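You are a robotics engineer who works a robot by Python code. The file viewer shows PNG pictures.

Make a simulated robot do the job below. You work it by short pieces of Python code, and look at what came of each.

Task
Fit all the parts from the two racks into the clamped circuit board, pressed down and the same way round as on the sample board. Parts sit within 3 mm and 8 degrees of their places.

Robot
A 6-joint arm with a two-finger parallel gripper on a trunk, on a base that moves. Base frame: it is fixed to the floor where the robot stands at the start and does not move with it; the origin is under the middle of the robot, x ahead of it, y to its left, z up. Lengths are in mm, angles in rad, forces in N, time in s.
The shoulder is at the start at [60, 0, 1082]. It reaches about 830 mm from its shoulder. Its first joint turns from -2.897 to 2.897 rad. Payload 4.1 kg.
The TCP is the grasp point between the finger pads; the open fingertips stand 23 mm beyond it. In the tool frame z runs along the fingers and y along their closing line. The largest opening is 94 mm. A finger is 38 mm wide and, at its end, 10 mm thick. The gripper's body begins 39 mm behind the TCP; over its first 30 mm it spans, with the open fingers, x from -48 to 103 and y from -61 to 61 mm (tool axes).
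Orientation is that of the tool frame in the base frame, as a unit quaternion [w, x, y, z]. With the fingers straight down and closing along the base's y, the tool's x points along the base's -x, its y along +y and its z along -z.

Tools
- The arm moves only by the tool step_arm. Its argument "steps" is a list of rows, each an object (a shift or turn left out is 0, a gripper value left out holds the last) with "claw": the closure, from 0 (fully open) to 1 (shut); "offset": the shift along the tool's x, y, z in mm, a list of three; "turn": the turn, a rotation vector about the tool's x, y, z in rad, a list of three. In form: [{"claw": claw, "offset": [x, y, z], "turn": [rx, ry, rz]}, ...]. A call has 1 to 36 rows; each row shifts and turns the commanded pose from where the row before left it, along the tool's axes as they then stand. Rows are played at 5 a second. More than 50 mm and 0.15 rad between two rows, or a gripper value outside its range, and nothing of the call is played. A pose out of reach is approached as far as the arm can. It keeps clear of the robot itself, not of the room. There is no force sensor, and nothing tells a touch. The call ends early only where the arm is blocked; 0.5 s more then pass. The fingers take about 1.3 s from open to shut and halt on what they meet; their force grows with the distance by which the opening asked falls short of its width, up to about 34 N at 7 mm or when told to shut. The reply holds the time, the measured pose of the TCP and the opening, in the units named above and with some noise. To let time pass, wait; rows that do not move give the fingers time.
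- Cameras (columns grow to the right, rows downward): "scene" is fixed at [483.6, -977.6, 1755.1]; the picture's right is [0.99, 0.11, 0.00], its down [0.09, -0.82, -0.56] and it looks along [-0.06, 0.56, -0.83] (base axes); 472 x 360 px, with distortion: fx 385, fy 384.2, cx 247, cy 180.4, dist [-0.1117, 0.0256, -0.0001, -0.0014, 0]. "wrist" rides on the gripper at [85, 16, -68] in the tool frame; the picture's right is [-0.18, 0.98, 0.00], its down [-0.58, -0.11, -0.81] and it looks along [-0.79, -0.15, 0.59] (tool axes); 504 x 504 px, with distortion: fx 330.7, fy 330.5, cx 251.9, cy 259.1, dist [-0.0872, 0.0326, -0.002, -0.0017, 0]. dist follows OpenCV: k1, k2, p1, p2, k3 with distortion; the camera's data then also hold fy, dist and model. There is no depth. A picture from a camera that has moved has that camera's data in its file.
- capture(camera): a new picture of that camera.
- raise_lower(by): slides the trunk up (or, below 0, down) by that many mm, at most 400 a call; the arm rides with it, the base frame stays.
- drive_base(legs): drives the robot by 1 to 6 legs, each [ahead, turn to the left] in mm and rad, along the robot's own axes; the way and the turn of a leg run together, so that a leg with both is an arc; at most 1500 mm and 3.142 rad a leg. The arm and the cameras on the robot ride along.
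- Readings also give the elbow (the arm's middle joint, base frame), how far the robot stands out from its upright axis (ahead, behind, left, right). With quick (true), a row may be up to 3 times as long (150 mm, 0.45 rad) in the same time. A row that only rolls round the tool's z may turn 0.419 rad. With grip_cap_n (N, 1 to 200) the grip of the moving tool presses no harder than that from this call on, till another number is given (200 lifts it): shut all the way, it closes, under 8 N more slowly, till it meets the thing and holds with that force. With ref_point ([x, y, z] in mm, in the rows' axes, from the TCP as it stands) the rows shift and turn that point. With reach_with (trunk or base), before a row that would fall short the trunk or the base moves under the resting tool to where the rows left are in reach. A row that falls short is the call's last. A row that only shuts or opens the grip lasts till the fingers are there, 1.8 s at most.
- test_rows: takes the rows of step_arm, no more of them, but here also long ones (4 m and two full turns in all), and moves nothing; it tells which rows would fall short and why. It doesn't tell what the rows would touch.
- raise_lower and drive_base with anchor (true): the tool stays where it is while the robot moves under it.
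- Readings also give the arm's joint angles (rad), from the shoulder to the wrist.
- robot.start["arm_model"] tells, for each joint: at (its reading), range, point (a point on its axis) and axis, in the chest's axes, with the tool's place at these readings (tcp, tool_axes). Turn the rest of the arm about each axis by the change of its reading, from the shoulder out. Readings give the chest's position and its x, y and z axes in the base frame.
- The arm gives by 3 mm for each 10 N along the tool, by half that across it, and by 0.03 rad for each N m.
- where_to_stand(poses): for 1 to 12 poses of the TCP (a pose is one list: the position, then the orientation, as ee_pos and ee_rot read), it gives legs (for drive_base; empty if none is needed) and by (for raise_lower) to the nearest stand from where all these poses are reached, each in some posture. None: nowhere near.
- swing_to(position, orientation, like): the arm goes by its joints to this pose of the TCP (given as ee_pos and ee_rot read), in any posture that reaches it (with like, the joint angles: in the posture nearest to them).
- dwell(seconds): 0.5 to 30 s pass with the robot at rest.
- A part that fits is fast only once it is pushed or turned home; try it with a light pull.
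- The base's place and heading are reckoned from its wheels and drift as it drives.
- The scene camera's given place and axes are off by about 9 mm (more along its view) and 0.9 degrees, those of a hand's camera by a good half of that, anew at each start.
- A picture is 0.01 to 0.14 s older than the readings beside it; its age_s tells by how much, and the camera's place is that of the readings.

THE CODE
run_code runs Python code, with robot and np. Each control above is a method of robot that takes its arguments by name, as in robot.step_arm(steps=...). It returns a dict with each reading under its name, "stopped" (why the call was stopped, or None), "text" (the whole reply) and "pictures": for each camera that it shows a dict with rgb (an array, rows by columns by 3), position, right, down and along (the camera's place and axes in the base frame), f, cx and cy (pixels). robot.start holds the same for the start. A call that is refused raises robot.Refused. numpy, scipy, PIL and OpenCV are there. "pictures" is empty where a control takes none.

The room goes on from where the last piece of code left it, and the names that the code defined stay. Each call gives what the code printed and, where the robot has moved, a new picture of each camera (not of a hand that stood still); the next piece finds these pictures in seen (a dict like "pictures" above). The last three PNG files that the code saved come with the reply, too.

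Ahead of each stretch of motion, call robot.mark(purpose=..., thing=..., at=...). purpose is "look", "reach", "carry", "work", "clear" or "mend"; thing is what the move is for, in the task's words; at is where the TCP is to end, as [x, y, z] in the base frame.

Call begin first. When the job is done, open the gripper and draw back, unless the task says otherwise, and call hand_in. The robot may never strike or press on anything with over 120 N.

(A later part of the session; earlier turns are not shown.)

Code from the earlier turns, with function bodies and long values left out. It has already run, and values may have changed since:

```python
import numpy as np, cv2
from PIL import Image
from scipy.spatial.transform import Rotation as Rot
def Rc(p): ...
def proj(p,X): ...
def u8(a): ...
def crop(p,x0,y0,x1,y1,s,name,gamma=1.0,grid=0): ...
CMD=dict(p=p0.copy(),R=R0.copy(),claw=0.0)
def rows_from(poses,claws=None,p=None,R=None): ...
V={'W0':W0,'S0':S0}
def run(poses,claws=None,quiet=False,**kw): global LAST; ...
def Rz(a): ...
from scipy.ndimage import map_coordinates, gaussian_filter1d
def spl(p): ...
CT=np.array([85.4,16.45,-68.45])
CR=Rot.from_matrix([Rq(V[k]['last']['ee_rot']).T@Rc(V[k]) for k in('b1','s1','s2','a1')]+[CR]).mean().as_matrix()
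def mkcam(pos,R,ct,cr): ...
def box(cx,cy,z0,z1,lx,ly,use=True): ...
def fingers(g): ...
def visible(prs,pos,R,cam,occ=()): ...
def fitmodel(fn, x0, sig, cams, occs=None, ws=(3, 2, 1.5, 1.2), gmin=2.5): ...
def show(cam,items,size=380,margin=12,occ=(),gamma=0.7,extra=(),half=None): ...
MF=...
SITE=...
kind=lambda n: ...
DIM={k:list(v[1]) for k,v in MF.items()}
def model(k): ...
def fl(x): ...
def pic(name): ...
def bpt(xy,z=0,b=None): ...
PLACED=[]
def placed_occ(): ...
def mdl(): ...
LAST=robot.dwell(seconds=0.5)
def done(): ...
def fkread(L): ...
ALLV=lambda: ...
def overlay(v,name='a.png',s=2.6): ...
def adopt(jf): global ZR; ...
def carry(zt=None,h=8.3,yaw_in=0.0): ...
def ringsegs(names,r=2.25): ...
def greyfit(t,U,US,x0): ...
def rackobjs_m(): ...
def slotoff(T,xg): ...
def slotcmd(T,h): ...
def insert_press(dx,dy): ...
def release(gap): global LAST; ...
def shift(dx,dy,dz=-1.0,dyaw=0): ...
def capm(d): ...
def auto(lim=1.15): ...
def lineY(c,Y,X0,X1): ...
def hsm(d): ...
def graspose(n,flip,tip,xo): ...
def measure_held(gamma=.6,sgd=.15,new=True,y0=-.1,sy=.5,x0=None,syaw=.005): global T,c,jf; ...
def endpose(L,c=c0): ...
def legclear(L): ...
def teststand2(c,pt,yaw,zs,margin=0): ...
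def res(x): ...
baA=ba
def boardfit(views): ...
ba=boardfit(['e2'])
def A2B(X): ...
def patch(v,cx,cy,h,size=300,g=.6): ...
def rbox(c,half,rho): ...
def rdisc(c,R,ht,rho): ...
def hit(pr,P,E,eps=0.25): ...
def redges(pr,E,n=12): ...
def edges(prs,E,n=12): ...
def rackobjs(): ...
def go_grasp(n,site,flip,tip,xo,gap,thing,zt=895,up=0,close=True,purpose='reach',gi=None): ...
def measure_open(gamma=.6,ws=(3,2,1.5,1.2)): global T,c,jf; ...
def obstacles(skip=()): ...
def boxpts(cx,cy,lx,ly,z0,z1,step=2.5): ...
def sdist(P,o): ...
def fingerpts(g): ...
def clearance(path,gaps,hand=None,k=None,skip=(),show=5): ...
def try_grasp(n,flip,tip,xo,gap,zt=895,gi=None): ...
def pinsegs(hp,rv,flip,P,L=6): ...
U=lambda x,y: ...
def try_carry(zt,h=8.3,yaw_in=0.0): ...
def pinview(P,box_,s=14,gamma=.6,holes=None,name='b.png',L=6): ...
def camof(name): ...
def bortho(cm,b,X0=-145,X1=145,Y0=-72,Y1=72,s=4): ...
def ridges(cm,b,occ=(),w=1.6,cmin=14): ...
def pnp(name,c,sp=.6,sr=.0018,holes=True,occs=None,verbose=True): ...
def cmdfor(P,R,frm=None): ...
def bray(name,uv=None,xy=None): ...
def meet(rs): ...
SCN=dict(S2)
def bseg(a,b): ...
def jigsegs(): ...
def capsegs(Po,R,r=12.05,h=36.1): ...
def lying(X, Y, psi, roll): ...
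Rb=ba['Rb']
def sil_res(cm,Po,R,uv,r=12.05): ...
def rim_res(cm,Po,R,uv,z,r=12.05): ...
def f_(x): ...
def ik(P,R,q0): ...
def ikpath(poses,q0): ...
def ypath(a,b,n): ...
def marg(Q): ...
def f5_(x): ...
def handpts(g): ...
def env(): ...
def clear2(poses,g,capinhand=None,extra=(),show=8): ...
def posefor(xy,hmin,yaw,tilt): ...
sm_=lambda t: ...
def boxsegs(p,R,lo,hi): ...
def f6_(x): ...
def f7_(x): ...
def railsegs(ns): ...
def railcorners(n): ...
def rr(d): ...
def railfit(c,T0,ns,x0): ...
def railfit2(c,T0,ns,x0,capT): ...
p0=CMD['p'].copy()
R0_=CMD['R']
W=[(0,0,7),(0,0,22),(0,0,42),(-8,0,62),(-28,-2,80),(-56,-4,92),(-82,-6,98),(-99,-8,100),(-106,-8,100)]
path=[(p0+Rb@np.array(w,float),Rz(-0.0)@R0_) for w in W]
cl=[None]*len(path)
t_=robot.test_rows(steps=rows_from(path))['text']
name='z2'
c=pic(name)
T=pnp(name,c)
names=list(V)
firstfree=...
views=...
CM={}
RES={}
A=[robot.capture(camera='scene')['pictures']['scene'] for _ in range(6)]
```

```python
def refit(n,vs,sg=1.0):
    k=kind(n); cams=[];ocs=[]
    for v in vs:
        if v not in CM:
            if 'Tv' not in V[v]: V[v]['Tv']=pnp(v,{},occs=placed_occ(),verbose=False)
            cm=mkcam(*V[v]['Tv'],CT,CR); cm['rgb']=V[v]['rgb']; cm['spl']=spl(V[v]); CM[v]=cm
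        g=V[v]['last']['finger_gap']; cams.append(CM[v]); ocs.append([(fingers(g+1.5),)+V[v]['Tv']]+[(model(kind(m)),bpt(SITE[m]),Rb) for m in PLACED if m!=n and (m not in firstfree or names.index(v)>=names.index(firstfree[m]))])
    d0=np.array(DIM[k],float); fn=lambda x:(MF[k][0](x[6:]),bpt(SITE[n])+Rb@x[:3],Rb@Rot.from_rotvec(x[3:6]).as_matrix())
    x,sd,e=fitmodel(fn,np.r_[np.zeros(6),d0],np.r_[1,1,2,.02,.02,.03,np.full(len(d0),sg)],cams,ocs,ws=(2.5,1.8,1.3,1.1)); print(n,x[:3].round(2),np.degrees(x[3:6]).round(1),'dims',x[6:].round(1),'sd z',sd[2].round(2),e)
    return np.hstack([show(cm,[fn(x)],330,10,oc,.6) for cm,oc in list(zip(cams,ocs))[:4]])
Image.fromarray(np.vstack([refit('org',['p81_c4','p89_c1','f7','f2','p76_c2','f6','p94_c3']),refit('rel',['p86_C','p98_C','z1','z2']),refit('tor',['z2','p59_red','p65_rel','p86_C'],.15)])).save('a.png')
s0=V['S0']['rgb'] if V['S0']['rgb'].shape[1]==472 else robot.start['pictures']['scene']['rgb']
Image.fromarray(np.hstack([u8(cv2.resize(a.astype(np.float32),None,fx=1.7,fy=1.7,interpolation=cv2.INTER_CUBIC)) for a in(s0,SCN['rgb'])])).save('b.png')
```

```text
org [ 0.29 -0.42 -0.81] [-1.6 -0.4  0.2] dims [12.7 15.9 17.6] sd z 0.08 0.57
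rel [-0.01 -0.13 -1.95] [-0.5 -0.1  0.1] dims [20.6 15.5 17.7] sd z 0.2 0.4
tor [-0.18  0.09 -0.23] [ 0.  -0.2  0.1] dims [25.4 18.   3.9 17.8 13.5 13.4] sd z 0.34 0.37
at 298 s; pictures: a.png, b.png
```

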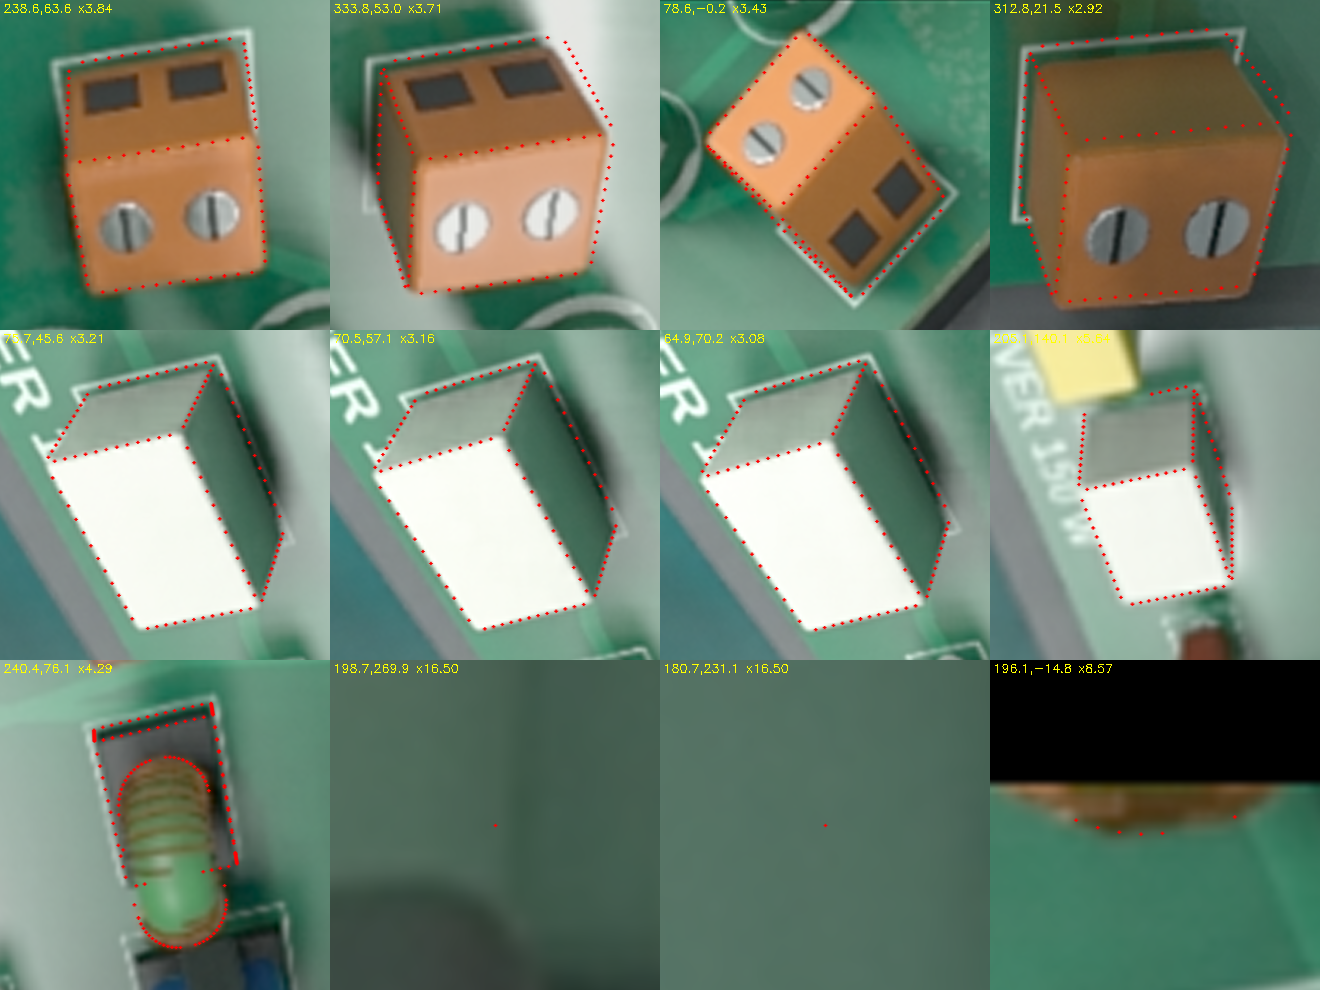

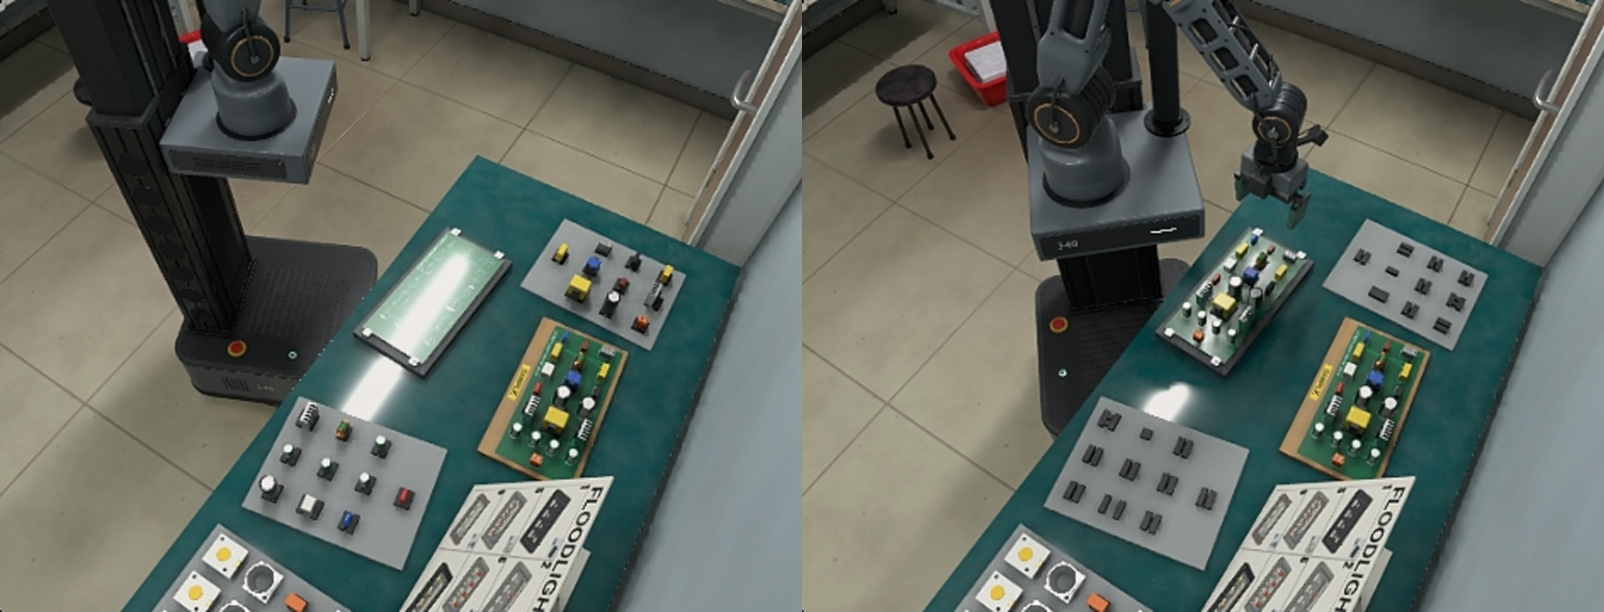

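```python
def screwfit(nm,X0):
    cm,b=camof(nm); out=[]
    im=cm['rgb'].astype(np.float32); s=10; g=np.arange(-4.5,4.51,1/s); X,Y=np.meshgrid(g,g)
    for P0 in X0:
        W=b['board'][:3]+(np.stack([X,Y,0*X],-1).reshape(-1,3)+P0)@b['Rb'].T; uv=proj(cm,W).reshape(*X.shape,2).astype(np.float32)
        a=cv2.remap(im,uv[...,0],uv[...,1],cv2.INTER_CUBIC); o=(a[...,0]-a[...,2])/(a[...,0]+a[...,2]+10); ring=np.hypot(X,Y)
        th_=.5*(np.median(o[(ring>3.2)&(ring<3.6)])+np.median(o[ring<1.5])); m=(o<th_).astype(np.uint8); n_,lab=cv2.connectedComponents(m); m=lab==lab[len(g)//2,len(g)//2]
        cxy=np.array([X[m].mean(),Y[m].mean(),0])+P0; oc_=(cm['position']-b['board'][:3])@b['Rb']; d=cxy-oc_; out.append((oc_,d/np.linalg.norm(d),round(float(np.sqrt(m.sum()/np.pi)/s),2)))
    return out
X0=[np.array([118.2,-0.4+s_*3.75,17.0]) for s_ in(-1,1)]
Rv={nm:screwfit(nm,X0) for nm in('p81_c4','p89_c1','p76_c2','f7','f6','p94_c3','p97_c3','p71_hs','p6_org')}
for i in(0,1):
    use=[k for k in Rv if k not in('p6_org','p71_hs')]
    Xs,e=meet([Rv[k][i][:2] for k in use]); o,d,r_=Rv['p6_org'][i]; z_=(o+d*(Xs[0]-o[0])/d[0])
    print('screw now',Xs.round(2),e,[Rv[k][i][2] for k in use],'| when pressed home, at the same X:',z_.round(2),r_)
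print('tool height when pressed',((V['p6_org']['Tv'][0]-baA['board'][:3])@baA['Rb']).round(2))
Image.fromarray(np.hstack([u8(cv2.resize(255*(V[n]['rgb'][y:y+110,x:x+110].astype(np.float32)/255)**.6,None,fx=5,fy=5,interpolation=cv2.INTER_CUBIC)) for n,x,y in(('p6_org',195,140),('f2',305,20))])).save('a.png')
```

```text
screw now [118.01  -4.16  17.05] [0.03, 0.06, 0.1, 0.08, 0.01, 0.12, 0.06] [2.31, 2.35, 2.35, 2.29, 2.27, 2.35, 2.36] | when pressed home, at the same X: [118.01  -4.66  17.22] 2.54
screw now [118.03   3.39  17.06] [0.04, 0.0, 0.13, 0.06, 0.04, 0.09, 0.03] [2.33, 2.38, 2.45, 2.3, 2.29, 2.32, 2.32] | when pressed home, at the same X: [118.03   5.    17.39] 3.42
tool height when pressed [127.44  -0.8   26.94]
at 298 s; pictures: a.png
```

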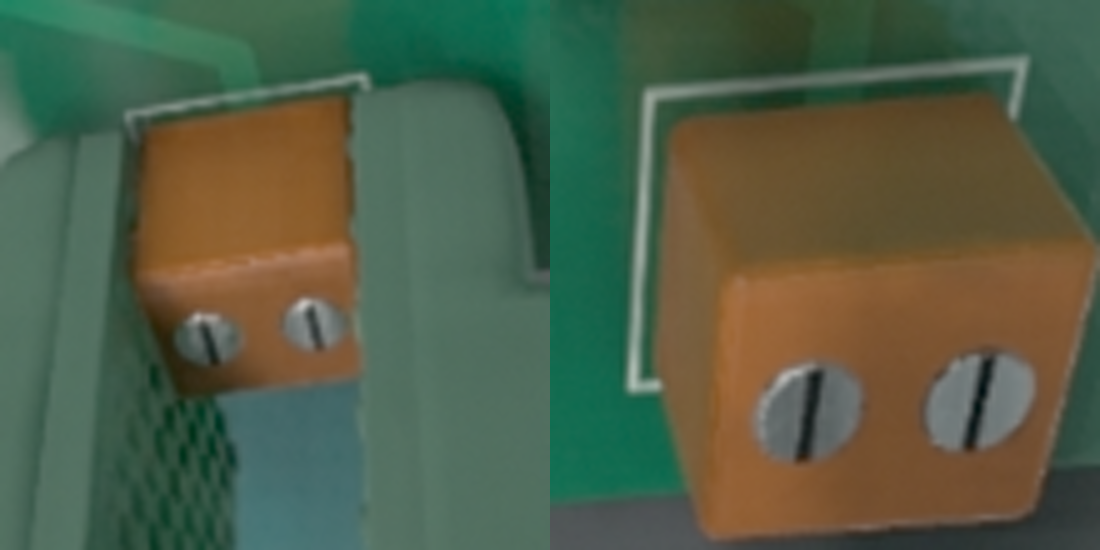

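```python
def edgeray(nm,Xg,Ys,sgn):
    # bottom edge of a face normal to X: apparent X on the board plane
    cm,b=camof(nm); im=cm['rgb'].astype(np.float32); xs=np.arange(Xg-3,Xg+3,.05); X,Y=np.meshgrid(xs,Ys)
    uv=proj(cm,b['board'][:3]+np.stack([X,Y,0*X],-1).reshape(-1,3)@b['Rb'].T).reshape(*X.shape,2).astype(np.float32); a=cv2.remap(im,uv[...,0],uv[...,1],cv2.INTER_CUBIC).mean(0)
    o=gaussian_filter1d(a[:,0]-a[:,1],3); xe=xs[np.argmax(sgn*np.gradient(o))]; oc_=(cm['position']-b['board'][:3])@b['Rb']; return xe,(xe-oc_[0])/oc_[2]
V['f2'].setdefault('Tv',V['f2'].get('Tv'))
for sgn,Xg,vs,Ys in((1,112.5,['p6_org','f2','f3','p94_c3','p97_c3'],np.linspace(0,5,9)),(-1,124,['p76_c2','p78_c2','p81_c4','p89_c1','p91_c1','f6','f7','f4','f5'],np.linspace(-5,4,9))):
    E=[]
    for v in vs:
        if 'Tv' not in V[v]: V[v]['Tv']=pnp(v,{},occs=placed_occ(),verbose=False)
        E.append(edgeray(v,Xg,Ys,sgn))
    E=np.array(E); print(vs,E.round(2).tolist()); k_=np.polyfit(E[:,1],E[:,0],1); print('  edge height %.2f at X %.2f'%(k_[0],k_[1]))
for nm,g_ in(('p32_grey2',None),):
    print(nm,'tool height',((V[nm]['Tv'][0]-baA['board'][:3])@baA['Rb']).round(2))
cm,b=camof('z2'); 
for uv in((110+756/3.6-.36,166/3.6-.36),(110+806/3.6-.36,154/3.6-.36),(110+857/3.6-.36,143/3.6-.36)):
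    o,d=bray('z2',uv); print('grey screw at its site X:',(o+d*(SITE['grey'][0]-o[0])/d[0]).round(1))
```

```text
['p6_org', 'f2', 'f3', 'p94_c3', 'p97_c3'] [[112.2, 0.75], [113.0, 0.39], [113.1, 0.39], [112.25, 0.99], [112.35, 1.08]]
  edge height -1.17 at X 113.42
['p76_c2', 'p78_c2', 'p81_c4', 'p89_c1', 'p91_c1', 'f6', 'f7', 'f4', 'f5'] [[124.15, -0.47], [124.1, -0.51], [124.15, -0.46], [124.15, -0.48], [124.1, -0.52], [123.95, -0.74], [123.8, -0.81], [124.25, -0.05], [124.25, -0.06]]
  edge height 0.50 at X 124.33
p32_grey2 tool height [-106.69   36.16   30.27]
grey screw at its site X: [-113.5   28.5   16.9]
grey screw at its site X: [-113.5   36.    16.8]
grey screw at its site X: [-113.5   43.5   17.1]
at 298 s; pictures: none, as the robot has not moved
```

Request:
hand_in()

```text
Handed in.
```

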